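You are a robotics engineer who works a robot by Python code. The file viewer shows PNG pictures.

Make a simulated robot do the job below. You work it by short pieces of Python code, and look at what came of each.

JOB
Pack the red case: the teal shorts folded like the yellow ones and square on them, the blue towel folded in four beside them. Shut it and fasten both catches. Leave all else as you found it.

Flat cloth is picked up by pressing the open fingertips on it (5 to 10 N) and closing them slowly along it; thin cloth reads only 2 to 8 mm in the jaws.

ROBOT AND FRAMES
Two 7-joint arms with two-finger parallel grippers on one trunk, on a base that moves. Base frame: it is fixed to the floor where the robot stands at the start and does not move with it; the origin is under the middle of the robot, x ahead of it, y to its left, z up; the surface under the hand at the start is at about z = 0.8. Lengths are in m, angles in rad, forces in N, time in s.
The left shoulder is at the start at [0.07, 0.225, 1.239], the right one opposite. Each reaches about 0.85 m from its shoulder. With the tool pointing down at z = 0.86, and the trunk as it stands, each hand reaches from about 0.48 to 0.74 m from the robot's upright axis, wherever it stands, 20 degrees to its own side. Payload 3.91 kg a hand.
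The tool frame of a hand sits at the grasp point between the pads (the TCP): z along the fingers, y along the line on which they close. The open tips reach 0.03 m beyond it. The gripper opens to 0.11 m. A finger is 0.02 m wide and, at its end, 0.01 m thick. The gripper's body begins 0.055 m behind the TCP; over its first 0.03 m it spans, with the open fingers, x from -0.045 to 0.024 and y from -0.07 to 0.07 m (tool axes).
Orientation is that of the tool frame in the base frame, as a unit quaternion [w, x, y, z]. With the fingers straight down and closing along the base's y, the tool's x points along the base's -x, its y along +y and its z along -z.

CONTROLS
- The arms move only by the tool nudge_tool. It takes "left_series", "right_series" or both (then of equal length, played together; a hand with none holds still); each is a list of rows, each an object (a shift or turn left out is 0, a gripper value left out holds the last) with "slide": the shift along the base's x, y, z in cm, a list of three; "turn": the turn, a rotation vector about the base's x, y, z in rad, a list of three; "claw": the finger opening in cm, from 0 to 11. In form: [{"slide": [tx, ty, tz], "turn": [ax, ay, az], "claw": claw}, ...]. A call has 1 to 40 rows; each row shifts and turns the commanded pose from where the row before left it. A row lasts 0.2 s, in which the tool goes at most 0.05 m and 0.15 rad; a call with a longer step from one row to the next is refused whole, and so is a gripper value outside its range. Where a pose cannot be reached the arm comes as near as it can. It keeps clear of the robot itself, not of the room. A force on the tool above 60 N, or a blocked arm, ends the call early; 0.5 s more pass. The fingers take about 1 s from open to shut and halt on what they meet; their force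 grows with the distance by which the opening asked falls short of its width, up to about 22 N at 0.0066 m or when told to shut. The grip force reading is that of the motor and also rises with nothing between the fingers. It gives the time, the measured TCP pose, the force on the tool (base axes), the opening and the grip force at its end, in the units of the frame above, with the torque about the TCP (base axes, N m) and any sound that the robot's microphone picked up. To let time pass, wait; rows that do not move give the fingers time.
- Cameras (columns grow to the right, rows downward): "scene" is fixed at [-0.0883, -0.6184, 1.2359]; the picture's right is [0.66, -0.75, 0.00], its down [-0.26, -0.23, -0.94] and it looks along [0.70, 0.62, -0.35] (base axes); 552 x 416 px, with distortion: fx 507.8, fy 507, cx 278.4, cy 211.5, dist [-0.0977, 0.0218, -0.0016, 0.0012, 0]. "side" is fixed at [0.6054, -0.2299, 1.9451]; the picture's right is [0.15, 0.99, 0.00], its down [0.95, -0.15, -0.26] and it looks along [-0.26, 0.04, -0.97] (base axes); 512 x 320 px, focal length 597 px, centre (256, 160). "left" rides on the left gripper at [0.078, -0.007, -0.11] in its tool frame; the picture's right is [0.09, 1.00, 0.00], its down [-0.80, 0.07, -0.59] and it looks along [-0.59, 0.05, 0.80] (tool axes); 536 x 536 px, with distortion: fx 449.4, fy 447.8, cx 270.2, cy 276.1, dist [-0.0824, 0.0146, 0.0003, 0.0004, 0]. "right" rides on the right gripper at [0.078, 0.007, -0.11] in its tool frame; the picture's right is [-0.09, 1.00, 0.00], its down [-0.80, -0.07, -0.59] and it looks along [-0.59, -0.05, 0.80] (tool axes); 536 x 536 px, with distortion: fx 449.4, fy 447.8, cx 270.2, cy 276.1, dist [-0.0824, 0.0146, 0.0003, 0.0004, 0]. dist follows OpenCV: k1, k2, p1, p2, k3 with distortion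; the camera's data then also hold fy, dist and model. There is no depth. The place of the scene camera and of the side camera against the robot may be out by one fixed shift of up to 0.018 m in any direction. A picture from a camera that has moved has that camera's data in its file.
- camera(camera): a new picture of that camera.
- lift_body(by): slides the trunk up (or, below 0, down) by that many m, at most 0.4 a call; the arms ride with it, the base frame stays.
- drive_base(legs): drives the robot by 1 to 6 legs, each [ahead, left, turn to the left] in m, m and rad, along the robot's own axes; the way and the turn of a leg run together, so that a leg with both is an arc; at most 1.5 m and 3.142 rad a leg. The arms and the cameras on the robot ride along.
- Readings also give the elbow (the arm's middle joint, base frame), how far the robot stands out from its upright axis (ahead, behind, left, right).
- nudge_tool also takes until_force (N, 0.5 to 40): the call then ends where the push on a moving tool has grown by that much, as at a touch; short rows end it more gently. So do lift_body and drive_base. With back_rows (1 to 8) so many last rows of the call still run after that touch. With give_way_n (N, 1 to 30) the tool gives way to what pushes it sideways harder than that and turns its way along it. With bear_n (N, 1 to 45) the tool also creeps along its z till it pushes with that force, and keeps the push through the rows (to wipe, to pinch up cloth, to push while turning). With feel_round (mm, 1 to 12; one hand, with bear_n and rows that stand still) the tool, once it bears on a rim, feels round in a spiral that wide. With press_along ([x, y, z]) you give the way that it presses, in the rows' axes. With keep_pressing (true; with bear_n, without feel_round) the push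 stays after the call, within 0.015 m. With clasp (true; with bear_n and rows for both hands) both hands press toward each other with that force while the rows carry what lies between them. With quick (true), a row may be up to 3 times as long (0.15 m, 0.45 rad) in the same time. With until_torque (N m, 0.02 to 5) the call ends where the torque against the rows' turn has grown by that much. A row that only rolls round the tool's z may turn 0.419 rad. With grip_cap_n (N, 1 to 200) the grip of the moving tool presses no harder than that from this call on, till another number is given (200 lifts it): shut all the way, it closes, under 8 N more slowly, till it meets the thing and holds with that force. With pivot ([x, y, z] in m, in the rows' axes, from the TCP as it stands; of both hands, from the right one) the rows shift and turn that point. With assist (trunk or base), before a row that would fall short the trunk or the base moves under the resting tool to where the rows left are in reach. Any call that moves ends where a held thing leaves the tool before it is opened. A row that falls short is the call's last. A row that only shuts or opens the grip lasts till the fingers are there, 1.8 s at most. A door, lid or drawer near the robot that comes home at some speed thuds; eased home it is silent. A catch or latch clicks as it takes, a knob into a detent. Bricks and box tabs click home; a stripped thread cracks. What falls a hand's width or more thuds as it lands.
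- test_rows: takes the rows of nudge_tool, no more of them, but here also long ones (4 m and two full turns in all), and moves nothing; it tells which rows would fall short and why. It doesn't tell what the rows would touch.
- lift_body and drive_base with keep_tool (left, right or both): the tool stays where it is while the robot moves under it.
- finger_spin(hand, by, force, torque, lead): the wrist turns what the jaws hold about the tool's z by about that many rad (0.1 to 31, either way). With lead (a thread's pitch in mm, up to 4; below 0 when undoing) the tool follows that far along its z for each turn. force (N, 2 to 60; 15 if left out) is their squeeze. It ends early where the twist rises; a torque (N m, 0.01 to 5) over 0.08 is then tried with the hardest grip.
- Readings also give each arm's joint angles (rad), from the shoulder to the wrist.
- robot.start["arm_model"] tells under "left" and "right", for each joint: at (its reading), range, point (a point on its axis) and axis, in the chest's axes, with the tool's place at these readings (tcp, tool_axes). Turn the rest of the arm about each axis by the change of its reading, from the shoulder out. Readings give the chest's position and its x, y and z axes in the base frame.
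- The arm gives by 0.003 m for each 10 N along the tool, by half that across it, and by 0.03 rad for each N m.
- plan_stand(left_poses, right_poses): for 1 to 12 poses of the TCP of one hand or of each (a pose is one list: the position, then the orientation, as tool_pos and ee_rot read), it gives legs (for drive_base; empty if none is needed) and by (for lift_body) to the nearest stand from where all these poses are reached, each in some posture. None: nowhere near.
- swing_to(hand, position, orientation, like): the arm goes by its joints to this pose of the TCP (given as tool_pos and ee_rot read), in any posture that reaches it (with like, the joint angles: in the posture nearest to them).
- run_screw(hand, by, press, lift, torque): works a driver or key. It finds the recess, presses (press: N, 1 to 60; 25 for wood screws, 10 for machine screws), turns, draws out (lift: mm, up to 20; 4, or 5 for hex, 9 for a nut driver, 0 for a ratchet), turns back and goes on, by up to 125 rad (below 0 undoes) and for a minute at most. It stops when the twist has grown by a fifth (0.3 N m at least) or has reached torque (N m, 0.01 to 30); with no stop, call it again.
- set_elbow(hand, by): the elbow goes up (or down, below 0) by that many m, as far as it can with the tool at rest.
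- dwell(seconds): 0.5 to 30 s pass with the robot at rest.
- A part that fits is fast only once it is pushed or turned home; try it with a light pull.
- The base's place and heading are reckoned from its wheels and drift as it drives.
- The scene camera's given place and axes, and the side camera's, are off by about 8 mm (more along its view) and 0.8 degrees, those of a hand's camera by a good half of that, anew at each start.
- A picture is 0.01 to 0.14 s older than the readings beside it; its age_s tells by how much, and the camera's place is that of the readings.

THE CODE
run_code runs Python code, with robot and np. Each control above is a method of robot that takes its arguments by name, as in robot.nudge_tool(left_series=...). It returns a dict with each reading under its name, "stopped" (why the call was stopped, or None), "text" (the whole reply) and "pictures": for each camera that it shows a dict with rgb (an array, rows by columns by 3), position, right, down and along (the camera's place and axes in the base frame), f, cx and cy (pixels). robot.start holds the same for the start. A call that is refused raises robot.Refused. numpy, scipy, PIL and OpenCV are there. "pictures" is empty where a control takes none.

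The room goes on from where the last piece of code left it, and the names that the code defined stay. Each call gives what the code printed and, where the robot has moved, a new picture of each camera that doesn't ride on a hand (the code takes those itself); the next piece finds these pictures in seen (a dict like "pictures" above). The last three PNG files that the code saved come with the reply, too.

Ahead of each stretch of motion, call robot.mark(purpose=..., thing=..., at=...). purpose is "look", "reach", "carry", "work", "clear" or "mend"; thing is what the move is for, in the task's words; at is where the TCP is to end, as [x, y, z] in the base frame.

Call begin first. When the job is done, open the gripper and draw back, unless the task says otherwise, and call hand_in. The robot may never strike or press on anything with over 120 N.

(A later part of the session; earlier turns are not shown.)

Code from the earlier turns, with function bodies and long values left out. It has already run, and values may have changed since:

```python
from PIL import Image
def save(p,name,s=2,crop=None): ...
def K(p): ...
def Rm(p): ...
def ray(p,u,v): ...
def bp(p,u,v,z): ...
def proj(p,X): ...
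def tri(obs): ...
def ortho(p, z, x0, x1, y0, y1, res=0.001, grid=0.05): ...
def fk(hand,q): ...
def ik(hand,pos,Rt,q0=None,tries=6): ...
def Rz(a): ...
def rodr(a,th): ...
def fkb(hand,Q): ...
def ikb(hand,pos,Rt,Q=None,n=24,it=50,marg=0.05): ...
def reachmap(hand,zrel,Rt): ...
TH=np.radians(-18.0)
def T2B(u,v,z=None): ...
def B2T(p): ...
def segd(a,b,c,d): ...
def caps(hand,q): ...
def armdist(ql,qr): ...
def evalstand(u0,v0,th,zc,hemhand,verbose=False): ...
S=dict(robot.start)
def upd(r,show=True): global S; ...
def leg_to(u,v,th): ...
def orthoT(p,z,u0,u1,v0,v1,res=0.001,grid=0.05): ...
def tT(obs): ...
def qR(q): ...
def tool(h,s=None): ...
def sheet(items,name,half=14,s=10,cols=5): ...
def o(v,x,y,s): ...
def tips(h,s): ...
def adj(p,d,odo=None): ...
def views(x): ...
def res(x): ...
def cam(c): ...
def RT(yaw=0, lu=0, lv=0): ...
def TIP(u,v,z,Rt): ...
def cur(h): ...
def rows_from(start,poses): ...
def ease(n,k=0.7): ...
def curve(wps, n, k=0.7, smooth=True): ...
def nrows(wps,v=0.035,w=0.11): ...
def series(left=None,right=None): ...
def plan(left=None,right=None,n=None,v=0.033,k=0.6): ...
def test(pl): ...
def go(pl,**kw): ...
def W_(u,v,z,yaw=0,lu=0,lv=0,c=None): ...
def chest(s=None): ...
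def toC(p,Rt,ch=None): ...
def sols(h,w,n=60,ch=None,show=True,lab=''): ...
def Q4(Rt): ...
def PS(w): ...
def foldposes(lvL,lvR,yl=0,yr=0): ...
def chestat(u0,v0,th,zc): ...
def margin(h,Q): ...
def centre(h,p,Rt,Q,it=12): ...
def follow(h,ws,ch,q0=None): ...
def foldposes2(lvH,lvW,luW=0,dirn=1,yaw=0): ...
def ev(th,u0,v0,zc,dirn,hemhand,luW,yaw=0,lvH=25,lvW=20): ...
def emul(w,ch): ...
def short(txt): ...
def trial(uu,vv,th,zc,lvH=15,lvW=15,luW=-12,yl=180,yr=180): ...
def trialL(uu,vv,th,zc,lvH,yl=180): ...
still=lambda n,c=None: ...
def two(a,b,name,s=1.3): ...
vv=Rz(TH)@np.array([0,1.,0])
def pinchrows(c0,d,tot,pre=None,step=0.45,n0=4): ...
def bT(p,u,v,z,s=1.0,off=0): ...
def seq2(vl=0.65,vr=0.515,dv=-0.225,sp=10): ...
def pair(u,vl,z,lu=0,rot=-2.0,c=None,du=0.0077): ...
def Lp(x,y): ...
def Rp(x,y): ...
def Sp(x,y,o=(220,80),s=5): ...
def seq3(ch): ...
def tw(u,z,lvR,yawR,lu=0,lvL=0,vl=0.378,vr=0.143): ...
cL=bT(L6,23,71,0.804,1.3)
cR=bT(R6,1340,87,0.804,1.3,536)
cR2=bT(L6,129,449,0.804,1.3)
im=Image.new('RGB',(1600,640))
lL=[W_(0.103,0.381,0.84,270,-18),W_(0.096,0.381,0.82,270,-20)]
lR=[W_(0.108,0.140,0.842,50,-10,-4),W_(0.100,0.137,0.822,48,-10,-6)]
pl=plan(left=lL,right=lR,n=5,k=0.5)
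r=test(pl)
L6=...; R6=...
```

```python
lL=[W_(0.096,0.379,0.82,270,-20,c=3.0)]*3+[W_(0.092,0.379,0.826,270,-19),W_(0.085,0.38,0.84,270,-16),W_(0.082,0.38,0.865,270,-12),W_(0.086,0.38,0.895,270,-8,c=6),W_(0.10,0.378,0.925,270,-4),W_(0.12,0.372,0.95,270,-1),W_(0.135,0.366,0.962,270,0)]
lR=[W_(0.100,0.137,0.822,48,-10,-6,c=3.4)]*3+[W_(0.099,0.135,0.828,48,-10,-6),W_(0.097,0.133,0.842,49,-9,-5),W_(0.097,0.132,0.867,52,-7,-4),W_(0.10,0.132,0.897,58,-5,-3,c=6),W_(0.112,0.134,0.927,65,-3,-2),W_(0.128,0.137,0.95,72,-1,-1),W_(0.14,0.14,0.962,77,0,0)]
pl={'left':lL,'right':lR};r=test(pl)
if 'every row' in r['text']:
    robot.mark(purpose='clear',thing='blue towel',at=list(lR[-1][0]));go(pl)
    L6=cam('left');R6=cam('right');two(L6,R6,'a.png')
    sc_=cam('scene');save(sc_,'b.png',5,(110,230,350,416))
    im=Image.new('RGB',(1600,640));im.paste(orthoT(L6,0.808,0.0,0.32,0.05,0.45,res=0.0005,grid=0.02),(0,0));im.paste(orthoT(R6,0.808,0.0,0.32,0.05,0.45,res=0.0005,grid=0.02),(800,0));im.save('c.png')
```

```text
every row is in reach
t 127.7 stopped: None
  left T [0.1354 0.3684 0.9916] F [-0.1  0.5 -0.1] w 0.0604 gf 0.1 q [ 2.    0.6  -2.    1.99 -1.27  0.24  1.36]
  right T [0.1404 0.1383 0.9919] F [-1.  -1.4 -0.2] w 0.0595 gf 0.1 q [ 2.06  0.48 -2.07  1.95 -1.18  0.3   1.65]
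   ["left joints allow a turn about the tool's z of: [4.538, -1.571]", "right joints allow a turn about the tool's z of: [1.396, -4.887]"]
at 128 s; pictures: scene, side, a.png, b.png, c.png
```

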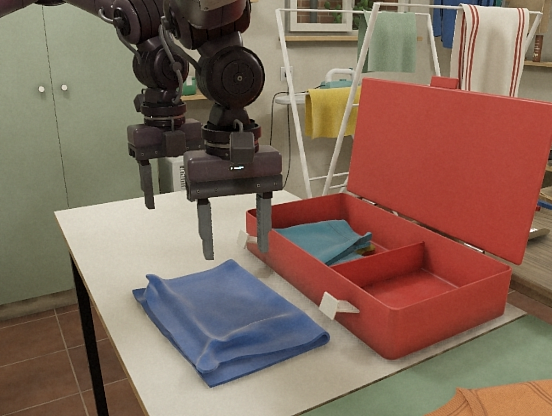

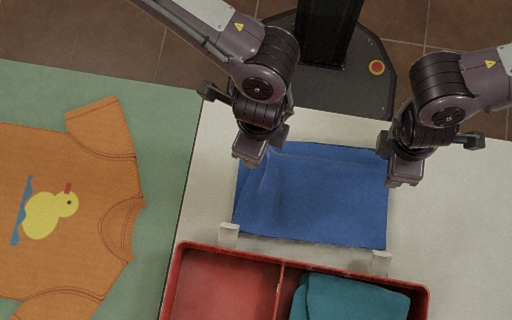

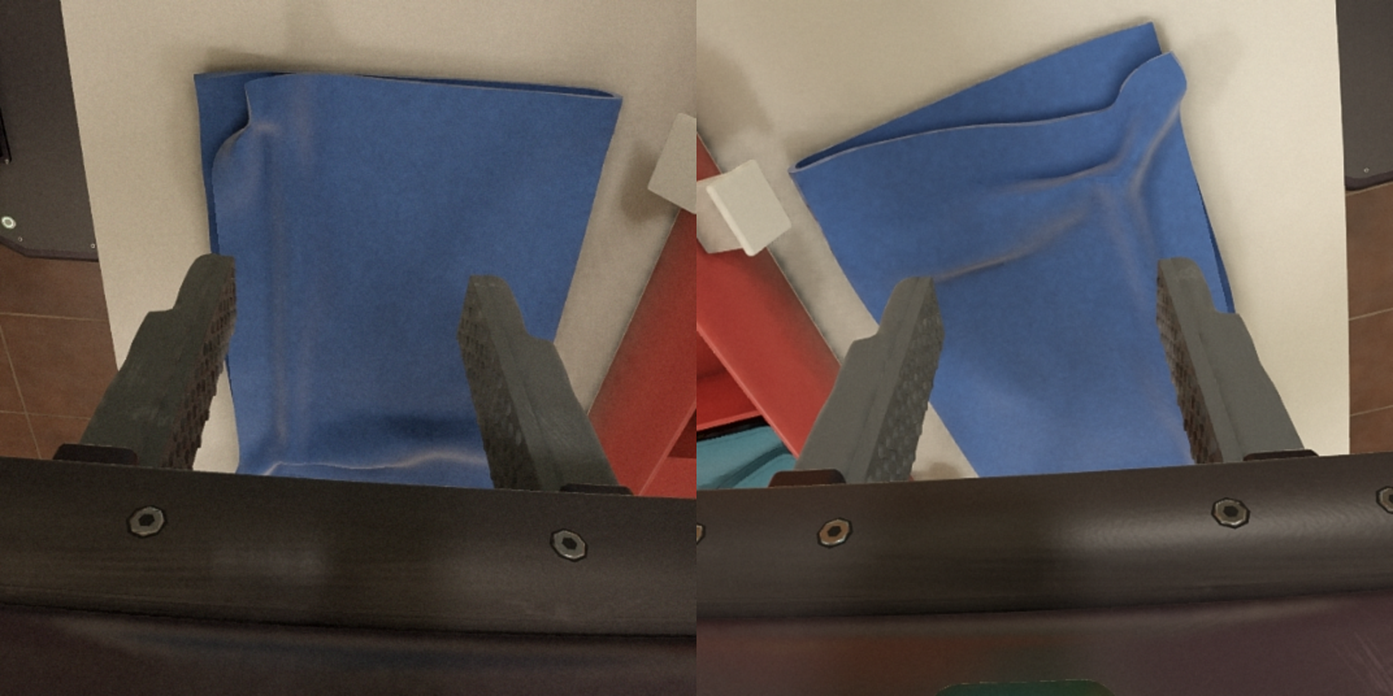

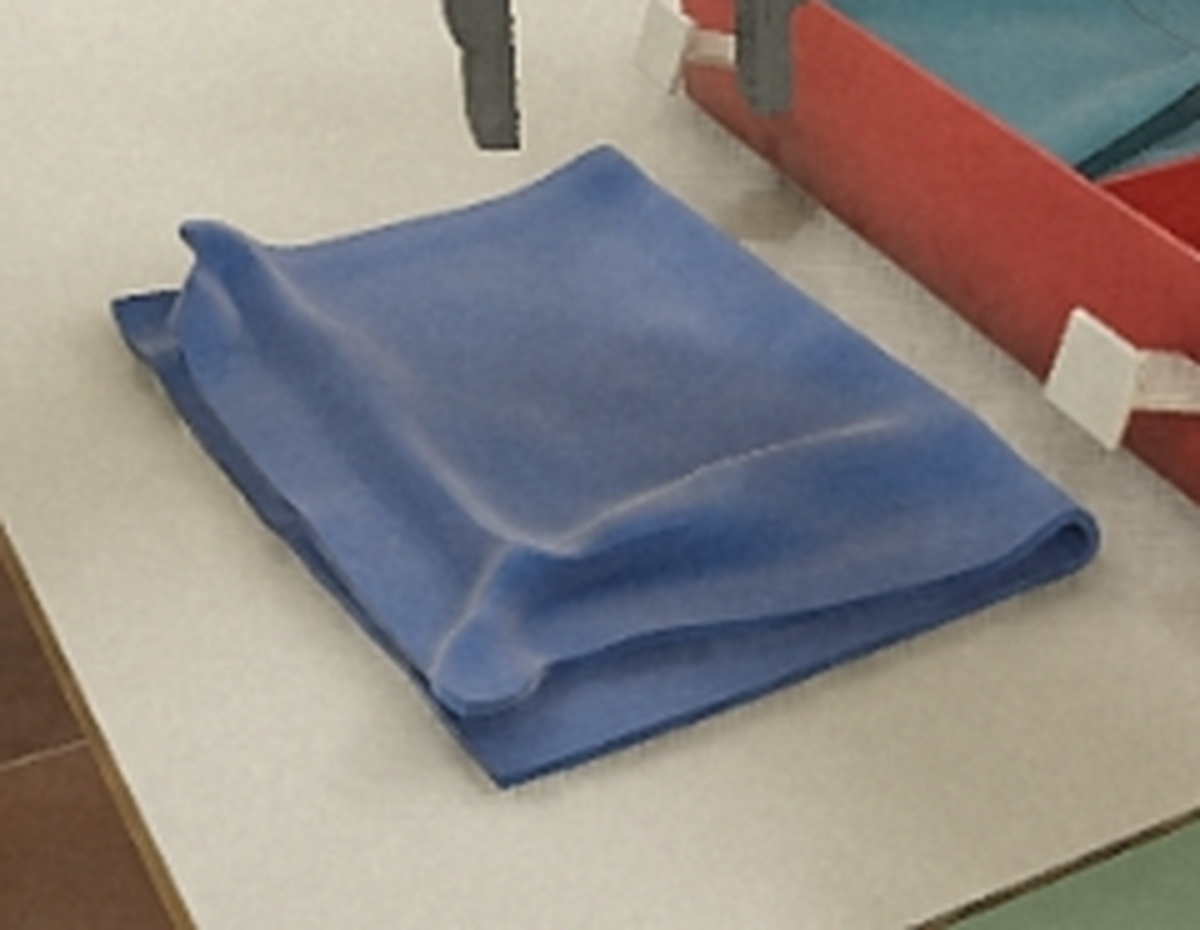

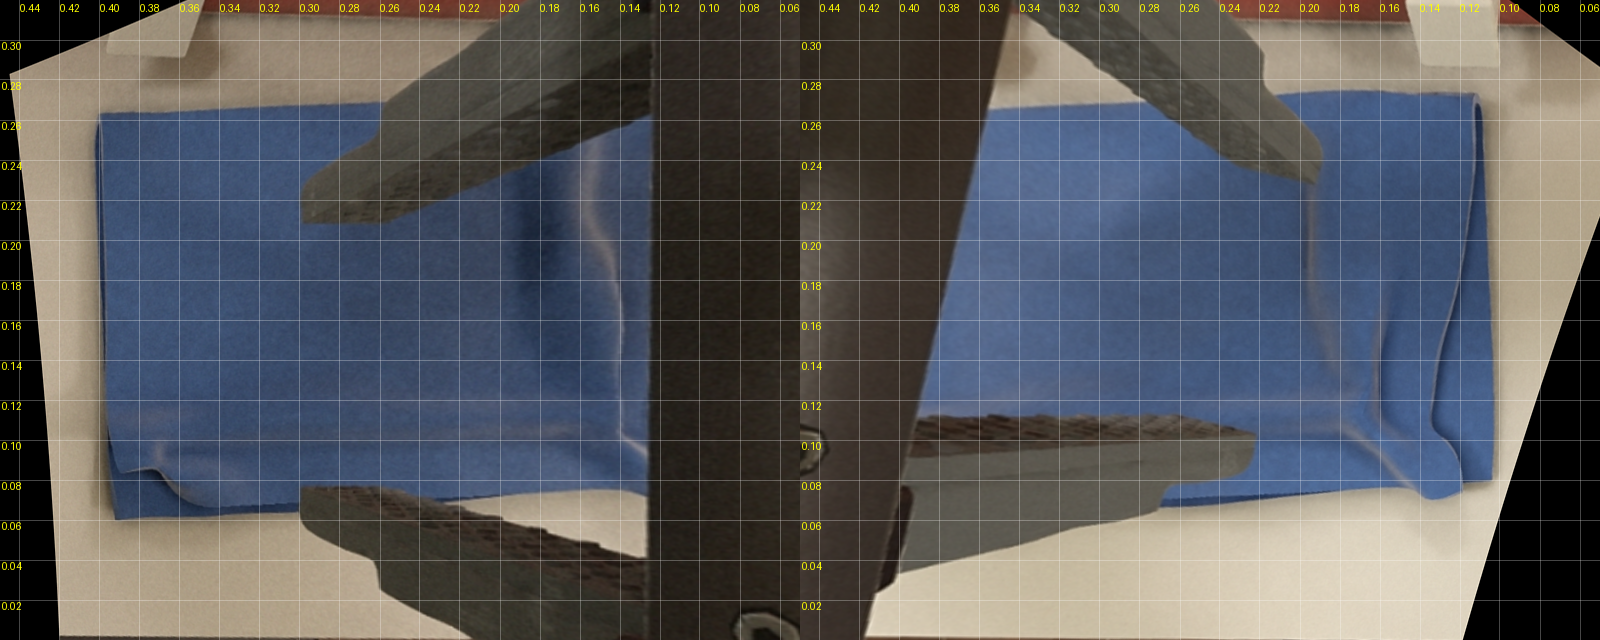

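```python
def seqX(far,dirn,luN,luF,yawN,yawF,gap=0.15):
    # dirn +1: lay toward +v
    va,vb=(0.055,0.16) if dirn>0 else (0.17,0.065)
    def two_(u,v,z,lv,f):
        return W_(u-gap/2,v,z,yawN,luN*f-8*(1-f),lv),W_(u+gap/2,v,z,yawF,luF*f,lv)
    pick=[two_(0.17,0.254,0.86,0,0),two_(0.17,0.254,0.808,0,0),two_(0.17,0.254,1.03,0,0)]
    put=[two_(0.437,va,1.02,dirn*25,1),two_(0.437,va,0.93,dirn*30,1),two_(0.437,vb,0.87,dirn*20,1),two_(0.437,vb,0.835,dirn*12,1)]
    return pick,put
def runX(far,dirn,st1,st2,luN=-18,luF=-18,yawN=0,yawF=180):
    pick,put=seqX(far,dirn,luN,luF,yawN,yawF)
    c1=chestat(*st1);c2=chestat(*st2)
    N=[emul(p[0],c1) for p in pick]+[emul(p[0],c2) for p in put];F=[emul(p[1],c1) for p in pick]+[emul(p[1],c2) for p in put]
    r=robot.test_rows(**series(**({'left':F,'right':N} if far=='left' else {'left':N,'right':F})))
    import re
    t=' | '.join(re.sub(r'; (another|no clear|the last|with assist).*','',l) for l in r['text'].split('\n'))
    print(far,dirn,st1,st2,t[:260])
for far in ('left','right'):
  for dirn in (1,-1):
    for st2 in [(-0.2,0.25,-10,1.239),(-0.24,0.11,0,1.239),(-0.14,0.31,-20,1.239)]:
        runX(far,dirn,(-0.292,0.234,0,1.239),st2)
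```

```text
left 1 (-0.292, 0.234, 0, 1.239) (-0.2, 0.25, -10, 1.239) left hand would fall short: row 4 (row 4: the arm would meet the other arm; short by 0.012 m and 0.035 rad | right hand would fall short: row 1, 2, 3, 4 (row 1: joint 5, 7 at its end (1 is at the shoulder); short by 0.015 m and 0.122 rad
left 1 (-0.292, 0.234, 0, 1.239) (-0.24, 0.11, 0, 1.239) left hand would fall short: row 4, 5, 7 (row 4: the arm would meet the other arm; short by 0.022 m and 0.052 rad | right hand would fall short: row 1, 2, 3, 4, 5, 6 (row 1: joint 5, 7 at its end (1 is at the shoulder); short by 0.015 m and 0.122 rad
left 1 (-0.292, 0.234, 0, 1.239) (-0.14, 0.31, -20, 1.239) right hand would fall short: row 1, 2, 3, 4 (row 1: joint 5, 7 at its end (1 is at the shoulder); short by 0.015 m and 0.122 rad
left -1 (-0.292, 0.234, 0, 1.239) (-0.2, 0.25, -10, 1.239) left hand would fall short: row 4, 5, 6, 7 (row 4: the arm would meet the other arm; short by 0.097 m and 0.314 rad | right hand would fall short: row 1, 2, 3, 4 (row 1: joint 5, 7 at its end (1 is at the shoulder); short by 0.015 m and 0.122 rad
left -1 (-0.292, 0.234, 0, 1.239) (-0.24, 0.11, 0, 1.239) left hand would fall short: row 4, 5, 6, 7 (row 4: the arm would meet the other arm; short by 0.111 m and 0.279 rad | right hand would fall short: row 1, 2, 3, 4 (row 1: joint 5, 7 at its end (1 is at the shoulder); short by 0.015 m and 0.122 rad
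left -1 (-0.292, 0.234, 0, 1.239) (-0.14, 0.31, -20, 1.239) left hand would fall short: row 4, 5, 6, 7 (row 4: the arm would meet the robot's body; short by 0.038 m and 0.175 rad | right hand would fall short: row 1, 2, 3, 4 (row 1: joint 5, 7 at its end (1 is at the shoulder); short by 0.015 m and 0.122 rad
right 1 (-0.292, 0.234, 0, 1.239) (-0.2, 0.25, -10, 1.239) left hand would fall short: row 1, 2, 3, 4 (row 1: joint 5, 7 at its end (1 is at the shoulder); short by 0.008 m and 0.087 rad | right hand would fall short: row 4, 5, 6, 7 (row 4: the arm would meet the other arm; short by 0.097 m and 0.262 rad
right 1 (-0.292, 0.234, 0, 1.239) (-0.24, 0.11, 0, 1.239) left hand would fall short: row 1, 2, 3, 4 (row 1: joint 5, 7 at its end (1 is at the shoulder); short by 0.008 m and 0.087 rad | right hand would fall short: row 4, 5, 6, 7 (row 4: the arm would meet the other arm; short by 0.14 m and 0.349 rad
right 1 (-0.292, 0.234, 0, 1.239) (-0.14, 0.31, -20, 1.239) left hand would fall short: row 1, 2, 3, 4, 5 (row 1: joint 5, 7 at its end (1 is at the shoulder); short by 0.008 m and 0.087 rad | right hand would fall short: row 4, 5 (row 4: the arm would meet the robot's body; short by 0.036 m and 0.14 rad
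right -1 (-0.292, 0.234, 0, 1.239) (-0.2, 0.25, -10, 1.239) left hand would fall short: row 1, 2, 3, 4, 5, 6, 7 (row 1: joint 5, 7 at its end (1 is at the shoulder); short by 0.008 m and 0.087 rad | right hand would fall short: row 7 (row 7: the arm would meet the other arm; short by 0.024 m and 0.105 rad
right -1 (-0.292, 0.234, 0, 1.239) (-0.24, 0.11, 0, 1.239) left hand would fall short: row 1, 2, 3, 4, 6 (row 1: joint 5, 7 at its end (1 is at the shoulder); short by 0.008 m and 0.087 rad | right hand would fall short: row 4, 7 (row 4: the arm would meet the other arm; short by 0.033 m and 0.087 rad
right -1 (-0.292, 0.234, 0, 1.239) (-0.14, 0.31, -20, 1.239) left hand would fall short: row 1, 2, 3, 4, 5, 6, 7 (row 1: joint 5, 7 at its end (1 is at the shoulder); short by 0.008 m and 0.087 rad
at 128 s; pictures: scene, side
```

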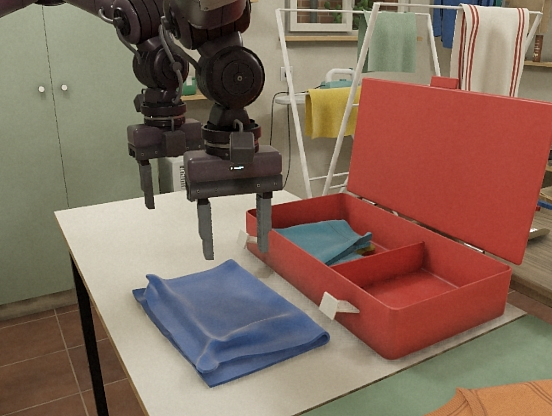

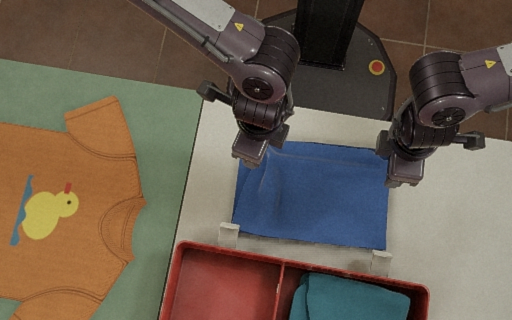

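```python
import re
def runX2(st,luN=-15,luF=-15,lvs=(25,30,20,12),ret=False):
    g=0.15
    def two_(u,v,z,lv,f):
        return W_(u-g/2,v,z,0,luN*f,lv),W_(u+g/2,v,z,180,luF*f,lv)
    ps=[two_(0.17,0.254,0.86,0,0),two_(0.17,0.254,0.808,0,0),two_(0.19,0.254,0.95,5,0.3),two_(0.25,0.22,1.03,12,0.7),
        two_(0.437,0.06,1.02,lvs[0],1),two_(0.437,0.055,0.93,lvs[1],1),two_(0.437,0.16,0.87,lvs[2],1),two_(0.437,0.16,0.835,lvs[3],1),two_(0.437,0.16,0.95,lvs[3],1)]
    c1=chestat(*st)
    r=robot.test_rows(**series(left=[emul(p[1],c1) for p in ps],right=[emul(p[0],c1) for p in ps]))
    t=' | '.join(re.sub(r'; (another|no clear|the last|with assist).*','',l) for l in r['text'].split('\n'))
    print(st,t[:250])
for zc in (1.239,1.30):
  for st in [(-0.14,0.34,-20),(-0.14,0.34,-30),(-0.17,0.34,-25),(-0.17,0.40,-30),(-0.14,0.42,-35),(-0.14,0.40,-25),(-0.19,0.30,-20),(-0.19,0.30,-30)]:
    runX2((*st,zc))
```

```text
(-0.14, 0.34, -20, 1.239) right hand would fall short: row 1, 2, 3, 4, 5 (row 1: joint 5, 7 at its end (1 is at the shoulder); short by 0.023 m and 0.087 rad
(-0.14, 0.34, -30, 1.239) right hand would fall short: row 3, 4 (row 3: joint 5, 7 at its end (1 is at the shoulder); short by 0.103 m and 0.087 rad
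(-0.17, 0.34, -25, 1.239) right hand would fall short: row 3, 4 (row 3: joint 5, 7 at its end (1 is at the shoulder); short by 0.093 m and 0.07 rad
(-0.17, 0.4, -30, 1.239) every row is in reach
(-0.14, 0.42, -35, 1.239) every row is in reach
(-0.14, 0.4, -25, 1.239) right hand would fall short: row 3, 4 (row 3: joint 5, 7 at its end (1 is at the shoulder); short by 0.072 m and 0.07 rad
(-0.19, 0.3, -20, 1.239) right hand would fall short: row 1, 3, 4, 5 (row 1: joint 5, 7 at its end (1 is at the shoulder); short by 0.009 m and 0.035 rad
(-0.19, 0.3, -30, 1.239) right hand would fall short: row 3, 4, 5, 6, 7, 8, 9 (row 3: joint 5, 7 at its end (1 is at the shoulder); short by 0.048 m and 0.035 rad
(-0.14, 0.34, -20, 1.3) right hand would fall short: row 3, 4, 5 (row 3: joint 5, 7 at its end (1 is at the shoulder); short by 0.096 m and 0.087 rad
(-0.14, 0.34, -30, 1.3) right hand would fall short: row 3, 4 (row 3: joint 5, 7 at its end (1 is at the shoulder); short by 0.054 m and 0.052 rad
(-0.17, 0.34, -25, 1.3) right hand would fall short: row 3, 4 (row 3: joint 5, 7 at its end (1 is at the shoulder); short by 0.045 m and 0.035 rad
(-0.17, 0.4, -30, 1.3) every row is in reach
(-0.14, 0.42, -35, 1.3) every row is in reach
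(-0.14, 0.4, -25, 1.3) right hand would fall short: row 3, 4 (row 3: joint 5, 7 at its end (1 is at the shoulder); short by 0.03 m and 0.035 rad
(-0.19, 0.3, -20, 1.3) right hand would fall short: row 3, 4, 5 (row 3: joint 5, 7 at its end (1 is at the shoulder); short by 0.069 m and 0.052 rad
(-0.19, 0.3, -30, 1.3) right hand would fall short: row 5, 6, 7, 8, 9 (row 5: the arm would meet the robot's body; short by 0.012 m and 0.017 rad
at 128 s; pictures: scene, side
```

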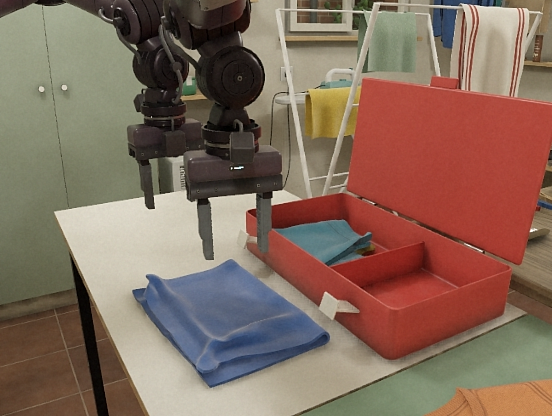

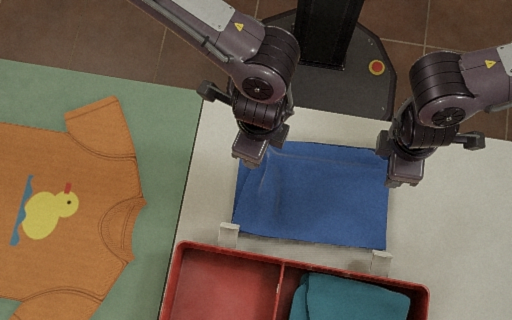

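```python
runX2((-0.16,0.415,-33,1.239))
robot.mark(purpose='reach',thing='blue towel',at=list(T2B(0.15,0.10,0.99)))
r=upd(robot.drive_base(legs=[leg_to(-0.16,0.415,np.radians(-33))]))
x_,y_,h_=S['robot x, y, heading'];print(B2T([x_,y_]),np.degrees(h_-TH))
L6=cam('left');R6=cam('right');two(L6,R6,'a.png')
im=Image.new('RGB',(1600,1000));im.paste(orthoT(L6,0.808,0.0,0.6,-0.03,0.45,res=0.0006,grid=0.02),(0,0));im.paste(orthoT(R6,0.808,0.0,0.6,-0.03,0.45,res=0.0006,grid=0.02),(800,0));im.save('c.png')
```

```text
(-0.16, 0.415, -33, 1.239) every row is in reach
t 129.8 stopped: None
  left T [0.2701 0.2984 0.9925] F [-0.1  0.1  1.3] w 0.0604 gf 0.1 q [ 2.    0.6  -2.    1.99 -1.27  0.24  1.36]
  right T [0.1533 0.1006 0.9924] F [-0.1 -0.4 -0.2] w 0.0595 gf 0.1 q [ 2.06  0.49 -2.07  1.95 -1.18  0.3   1.65]
   []
[-0.16063493  0.41833589] -31.904623955894703
at 130 s; pictures: scene, side, a.png, c.png
```

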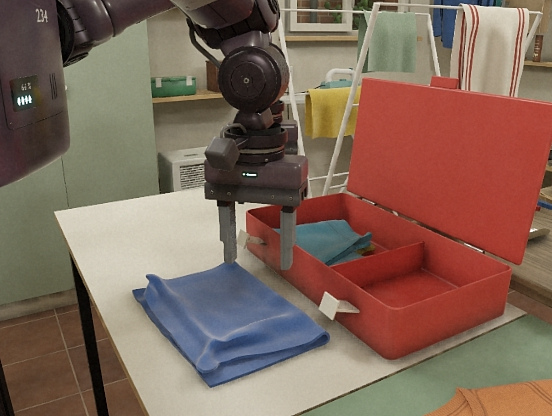

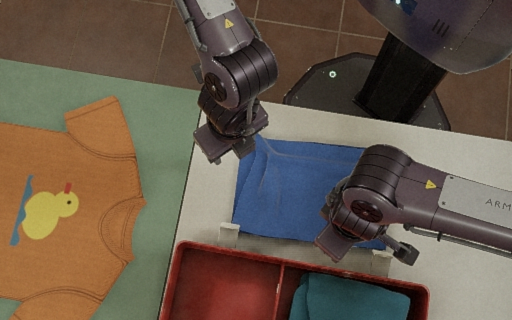

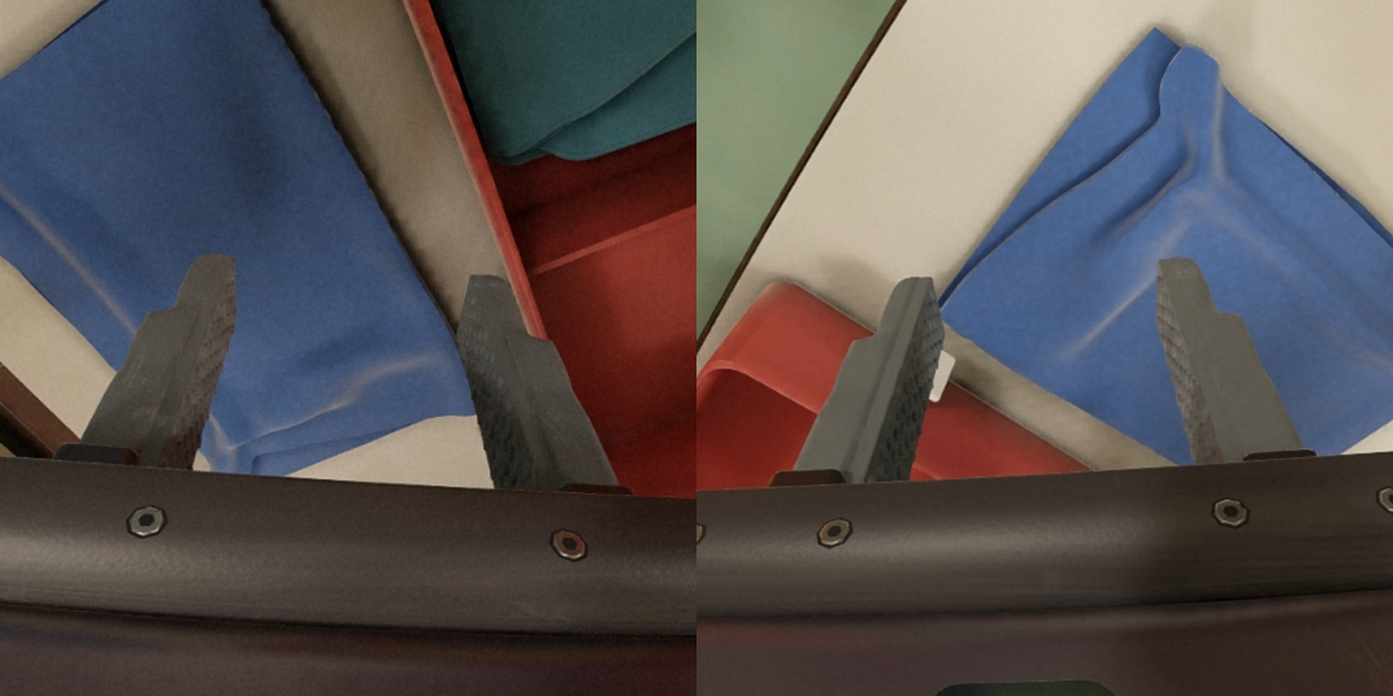

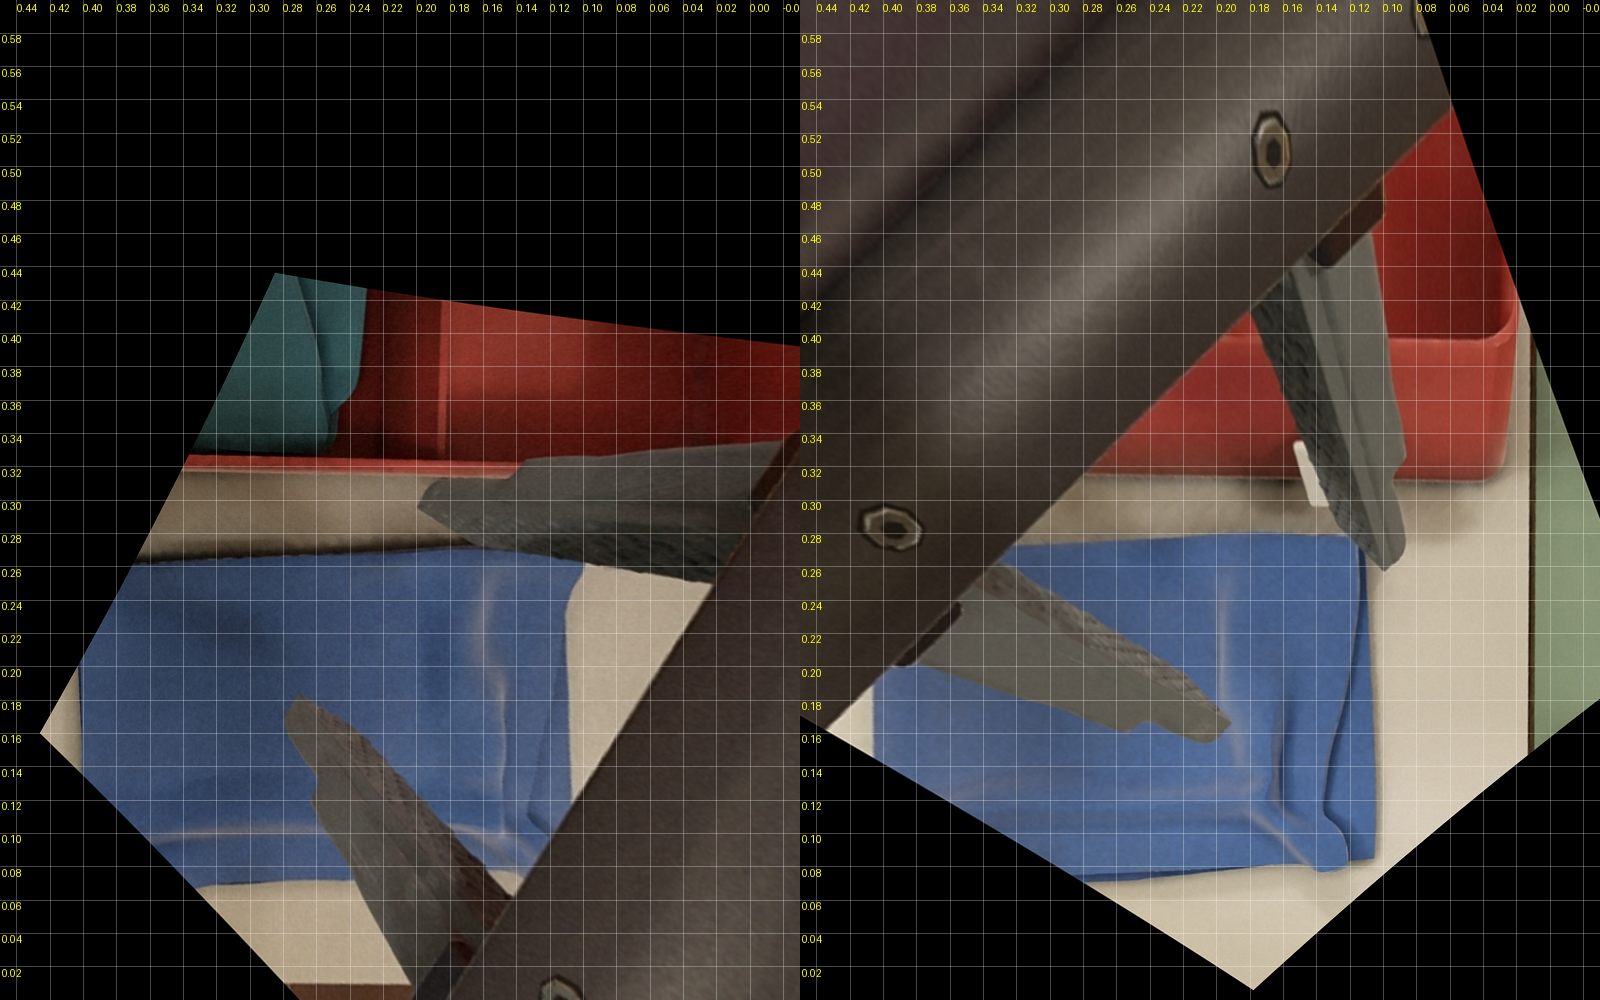

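```python
def onv(p,a,b,v):
    r=Rz(-TH)@ray(p,a,b);o=B2T(np.array(p['position']));return (o+r*(v-o[1])/r[1]).round(4)
for lab,a,b,v in [('lid BL',330+85/5,60+648/5,0.472),('lid TL',330+163/5,60+93/5,0.477),('lid BR',330+950/5,60+1022/5,0.026),('tab L',330+513/5,60+82/5,0.285),('tab R',330+643/5,60+95/5,0.225),('tab R base',330+633/5,60+143/5,0.225),('rim BR',330+905/5,60+1040/5,0.028),('rim FL',247,210.8,0.468),('div back',330+468/5,60+908/5,0.217)]:
    print(lab,onv(sc_,a-0.4,b-0.4,v))
def pathX(luN,luF,pN,pF,lvs=(25,30,20,12)):
    def two_(u,v,z,lv,f):
        a=2.0*(1-f)-1.0*f;dv=0.075*np.radians(a)
        return W_(u+0.075,v+dv,z,180+a,pF+(luF-pF)*f,lv),W_(u-0.075,v-dv,z,a,pN+(luN-pN)*f,lv)
    return [two_(0.172,0.256,0.86,0,0),two_(0.172,0.256,0.808,0,0),two_(0.19,0.254,0.95,5,0.3),two_(0.25,0.22,1.03,12,0.7),
        two_(0.437,0.07,1.02,lvs[0],1),two_(0.437,0.065,0.93,lvs[1],1),two_(0.437,0.165,0.87,lvs[2],1),two_(0.437,0.165,0.835,lvs[3],1),two_(0.437,0.165,0.95,lvs[3],1)]
for a in [(-12,-14,0,0),(-12,-14,-7,-7),(-12,-14,-12,-12),(-16,-18,-8,-8)]:
    ps=pathX(*a);print(a);r=test({'left':[p[0] for p in ps],'right':[p[1] for p in ps]})
```

```text
lid BL [0.5873 0.472  0.8823]
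lid TL [0.6217 0.477  1.1282]
lid BR [0.5926 0.026  0.8758]
tab L [0.6295 0.285  1.1481]
tab R [0.6313 0.225  1.1486]
tab R base [0.6285 0.225  1.1318]
rim BR [0.5721 0.028  0.8739]
rim FL [0.3284 0.468  0.8812]
div back [0.573  0.217  0.8503]
(-12, -14, 0, 0)
every row is in reach
(-12, -14, -7, -7)
every row is in reach
(-12, -14, -12, -12)
every row is in reach
(-16, -18, -8, -8)
every row is in reach
at 130 s; pictures: scene, side
```

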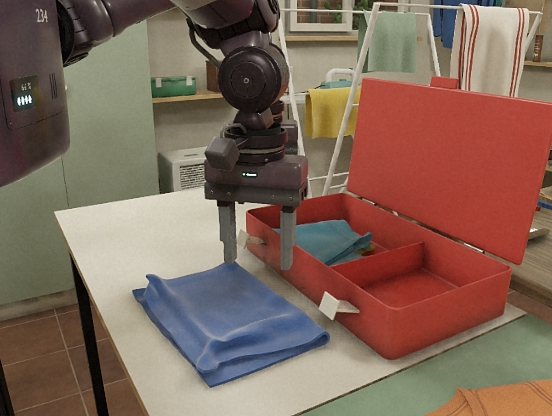

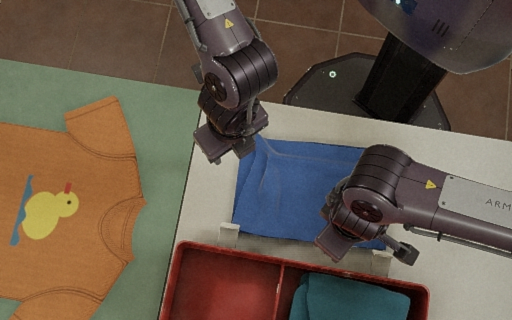

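```python
lL=[W_(0.252,0.268,0.88,192,-5,c=6),W_(0.248,0.259,0.835,182,-5,c=6),W_(0.248,0.259,0.814,182,-5,c=6)]
lR=[W_(0.10,0.23,0.88,10,-5,c=6),W_(0.098,0.254,0.835,2,-5,c=6),W_(0.098,0.254,0.814,2,-5,c=6)]
pl=plan(left=lL,right=lR);r=test(pl)
if 'every row' in r['text']:
    robot.mark(purpose='reach',thing='blue towel',at=list(lR[-1][0]));go(pl)
    L6=cam('left');R6=cam('right');two(L6,R6,'a.png')
    sc_=cam('scene');save(sc_,'b.png',4,(80,150,350,416))
```

```text
every row is in reach
t 133.0 stopped: None
  left T [0.2467 0.2593 0.8435] F [-0.3  0.   0.3] w 0.0604 gf 0.1 q [ 1.7   0.32 -2.18  1.79 -1.02 -0.07  0.47]
  right T [0.0966 0.2549 0.8439] F [-1.  -0.6  1. ] w 0.0595 gf 0.1 q [ 1.63  0.14 -2.1   2.04 -1.05 -0.26  2.8 ]
   ["left joints allow a turn about the tool's z of: [3.665, -2.618]", "right joints allow a turn about the tool's z of: [0.349, -3.84]"]
at 133 s; pictures: scene, side, a.png, b.png
```

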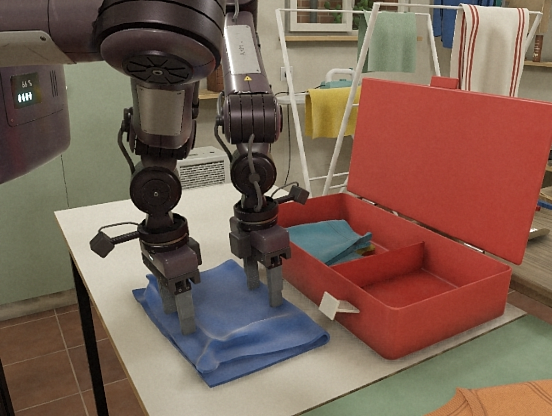

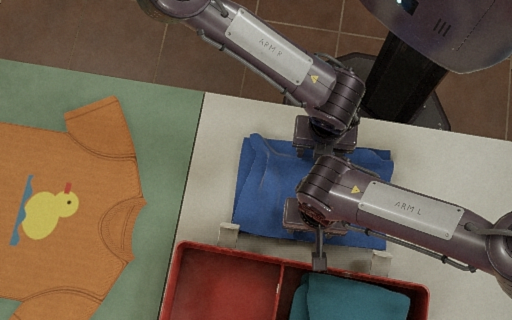

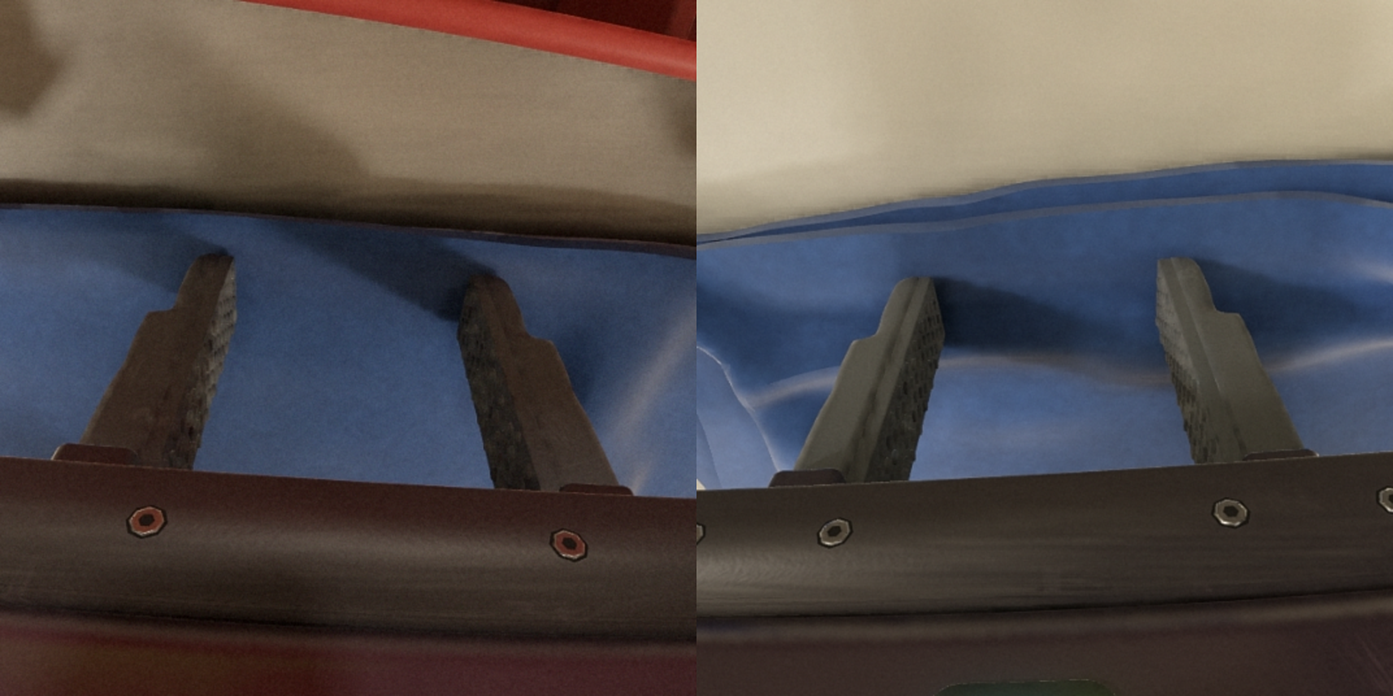

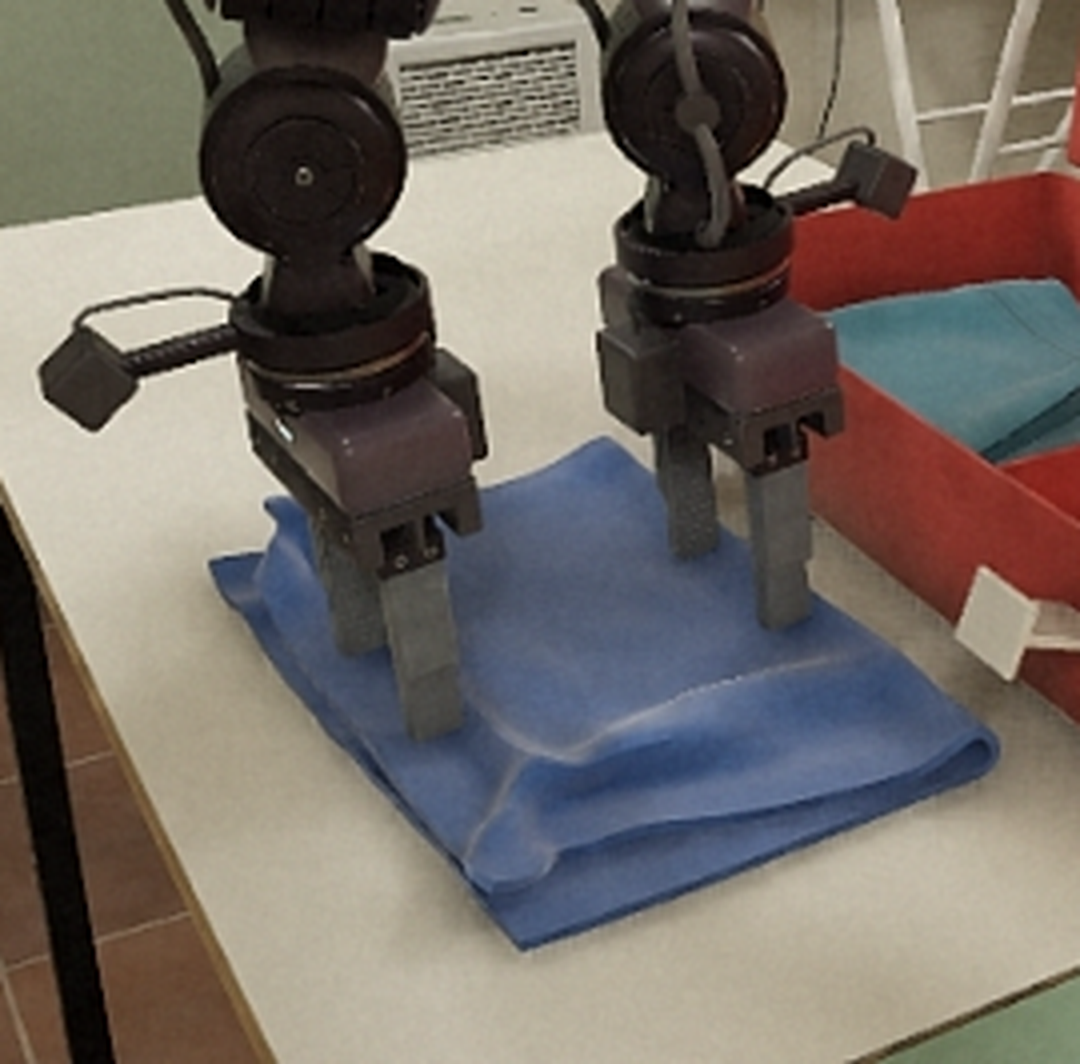

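```python
dn=[{'slide':[0,0,-0.3]}]
rows=dn+pinchrows(6.0,vv,0,n0=6,step=0.5)
r=upd(robot.nudge_tool(left_series=rows,right_series=rows,bear_n=8))
L6=cam('left');R6=cam('right');two(L6,R6,'a.png')
sc_=cam('scene');save(sc_,'b.png',4,(80,200,350,416))
```

```text
t 139.2 stopped: stopped in row 15 (left hand): the held thing left the tool; the commanded pose is now the measured one
  left T [0.2461 0.2588 0.838 ] F [0.  1.3 4.7] w 0.0186 gf 1.8 q [ 1.69  0.31 -2.18  1.78 -1.02 -0.08  0.46]
  right T [0.0986 0.2539 0.8381] F [-1.8 -0.8  3.8] w 0.0192 gf 1.8 q [ 1.61  0.15 -2.1   2.02 -1.04 -0.26  2.78]
   ["left joints allow a turn about the tool's z of: [3.665, -2.793]", "right joints allow a turn about the tool's z of: [0.349, -3.665]", 'stopped in row 15 (left hand): the held thing left the tool; the commanded pose is now the measured one']
at 139 s; pictures: scene, side, a.png, b.png
```

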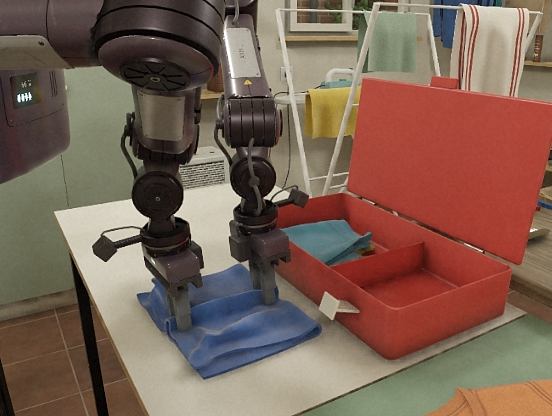

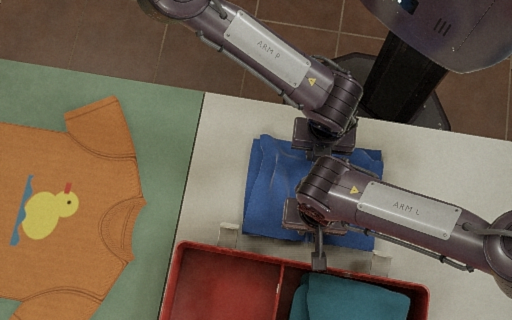

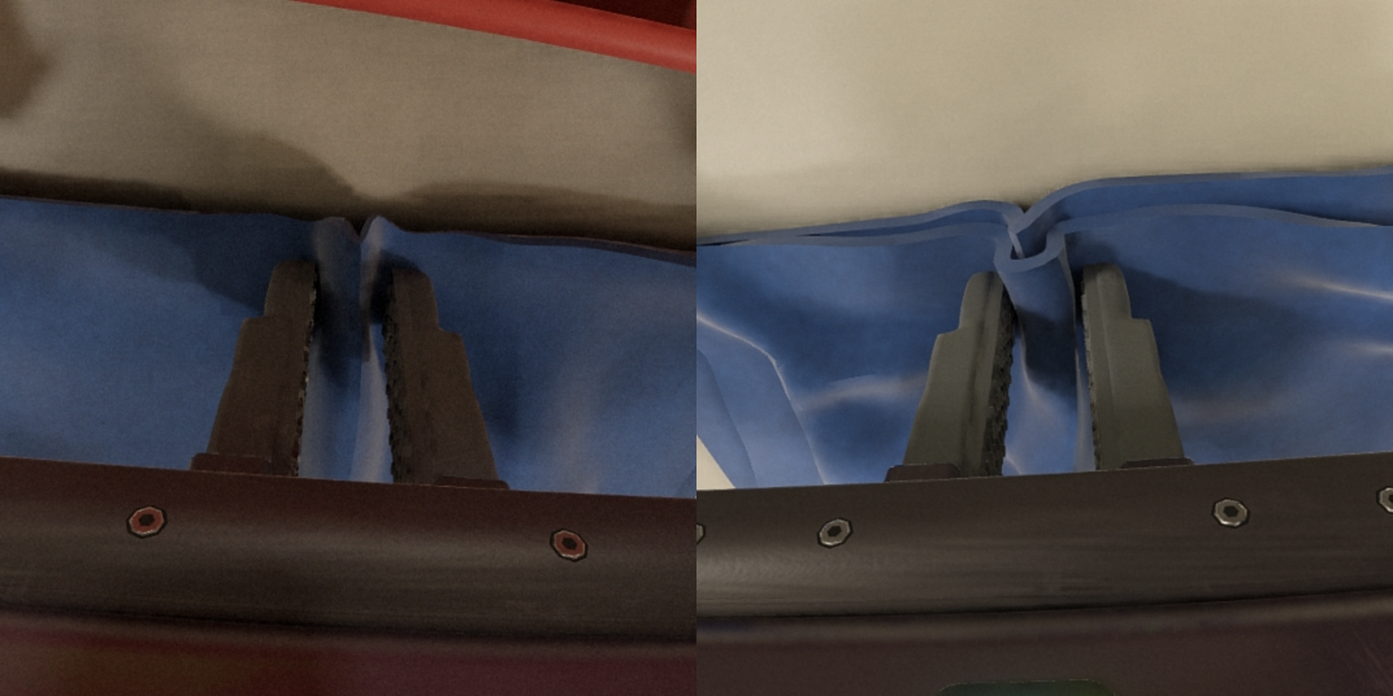

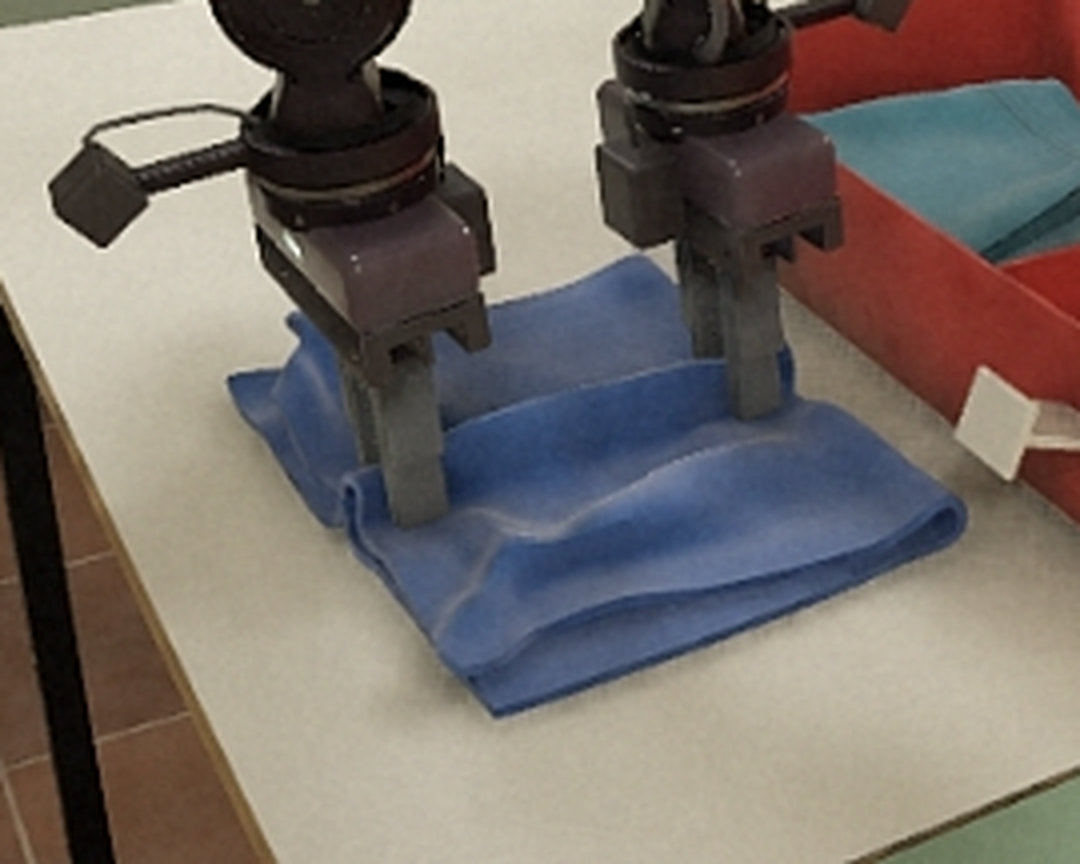

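```python
rows=still(2)+[{'slide':[0,0,0],'claw':0.0}]+still(2)
r=upd(robot.nudge_tool(left_series=rows,right_series=rows,bear_n=7))
L6=cam('left');R6=cam('right');two(L6,R6,'a.png')
```

```text
t 141.2 stopped: None
  left T [0.246  0.2587 0.838 ] F [-0.9 -0.4  7.8] w 0.0098 gf 20.7 q [ 1.69  0.32 -2.18  1.78 -1.01 -0.08  0.45]
  right T [0.0991 0.2539 0.8375] F [-2.3 -1.   6.6] w 0.0122 gf 21.0 q [ 1.61  0.15 -2.1   2.02 -1.05 -0.27  2.78]
   ["left joints allow a turn about the tool's z of: [3.665, -2.793]", "right joints allow a turn about the tool's z of: [0.349, -3.665]"]
at 141 s; pictures: scene, side, a.png
```

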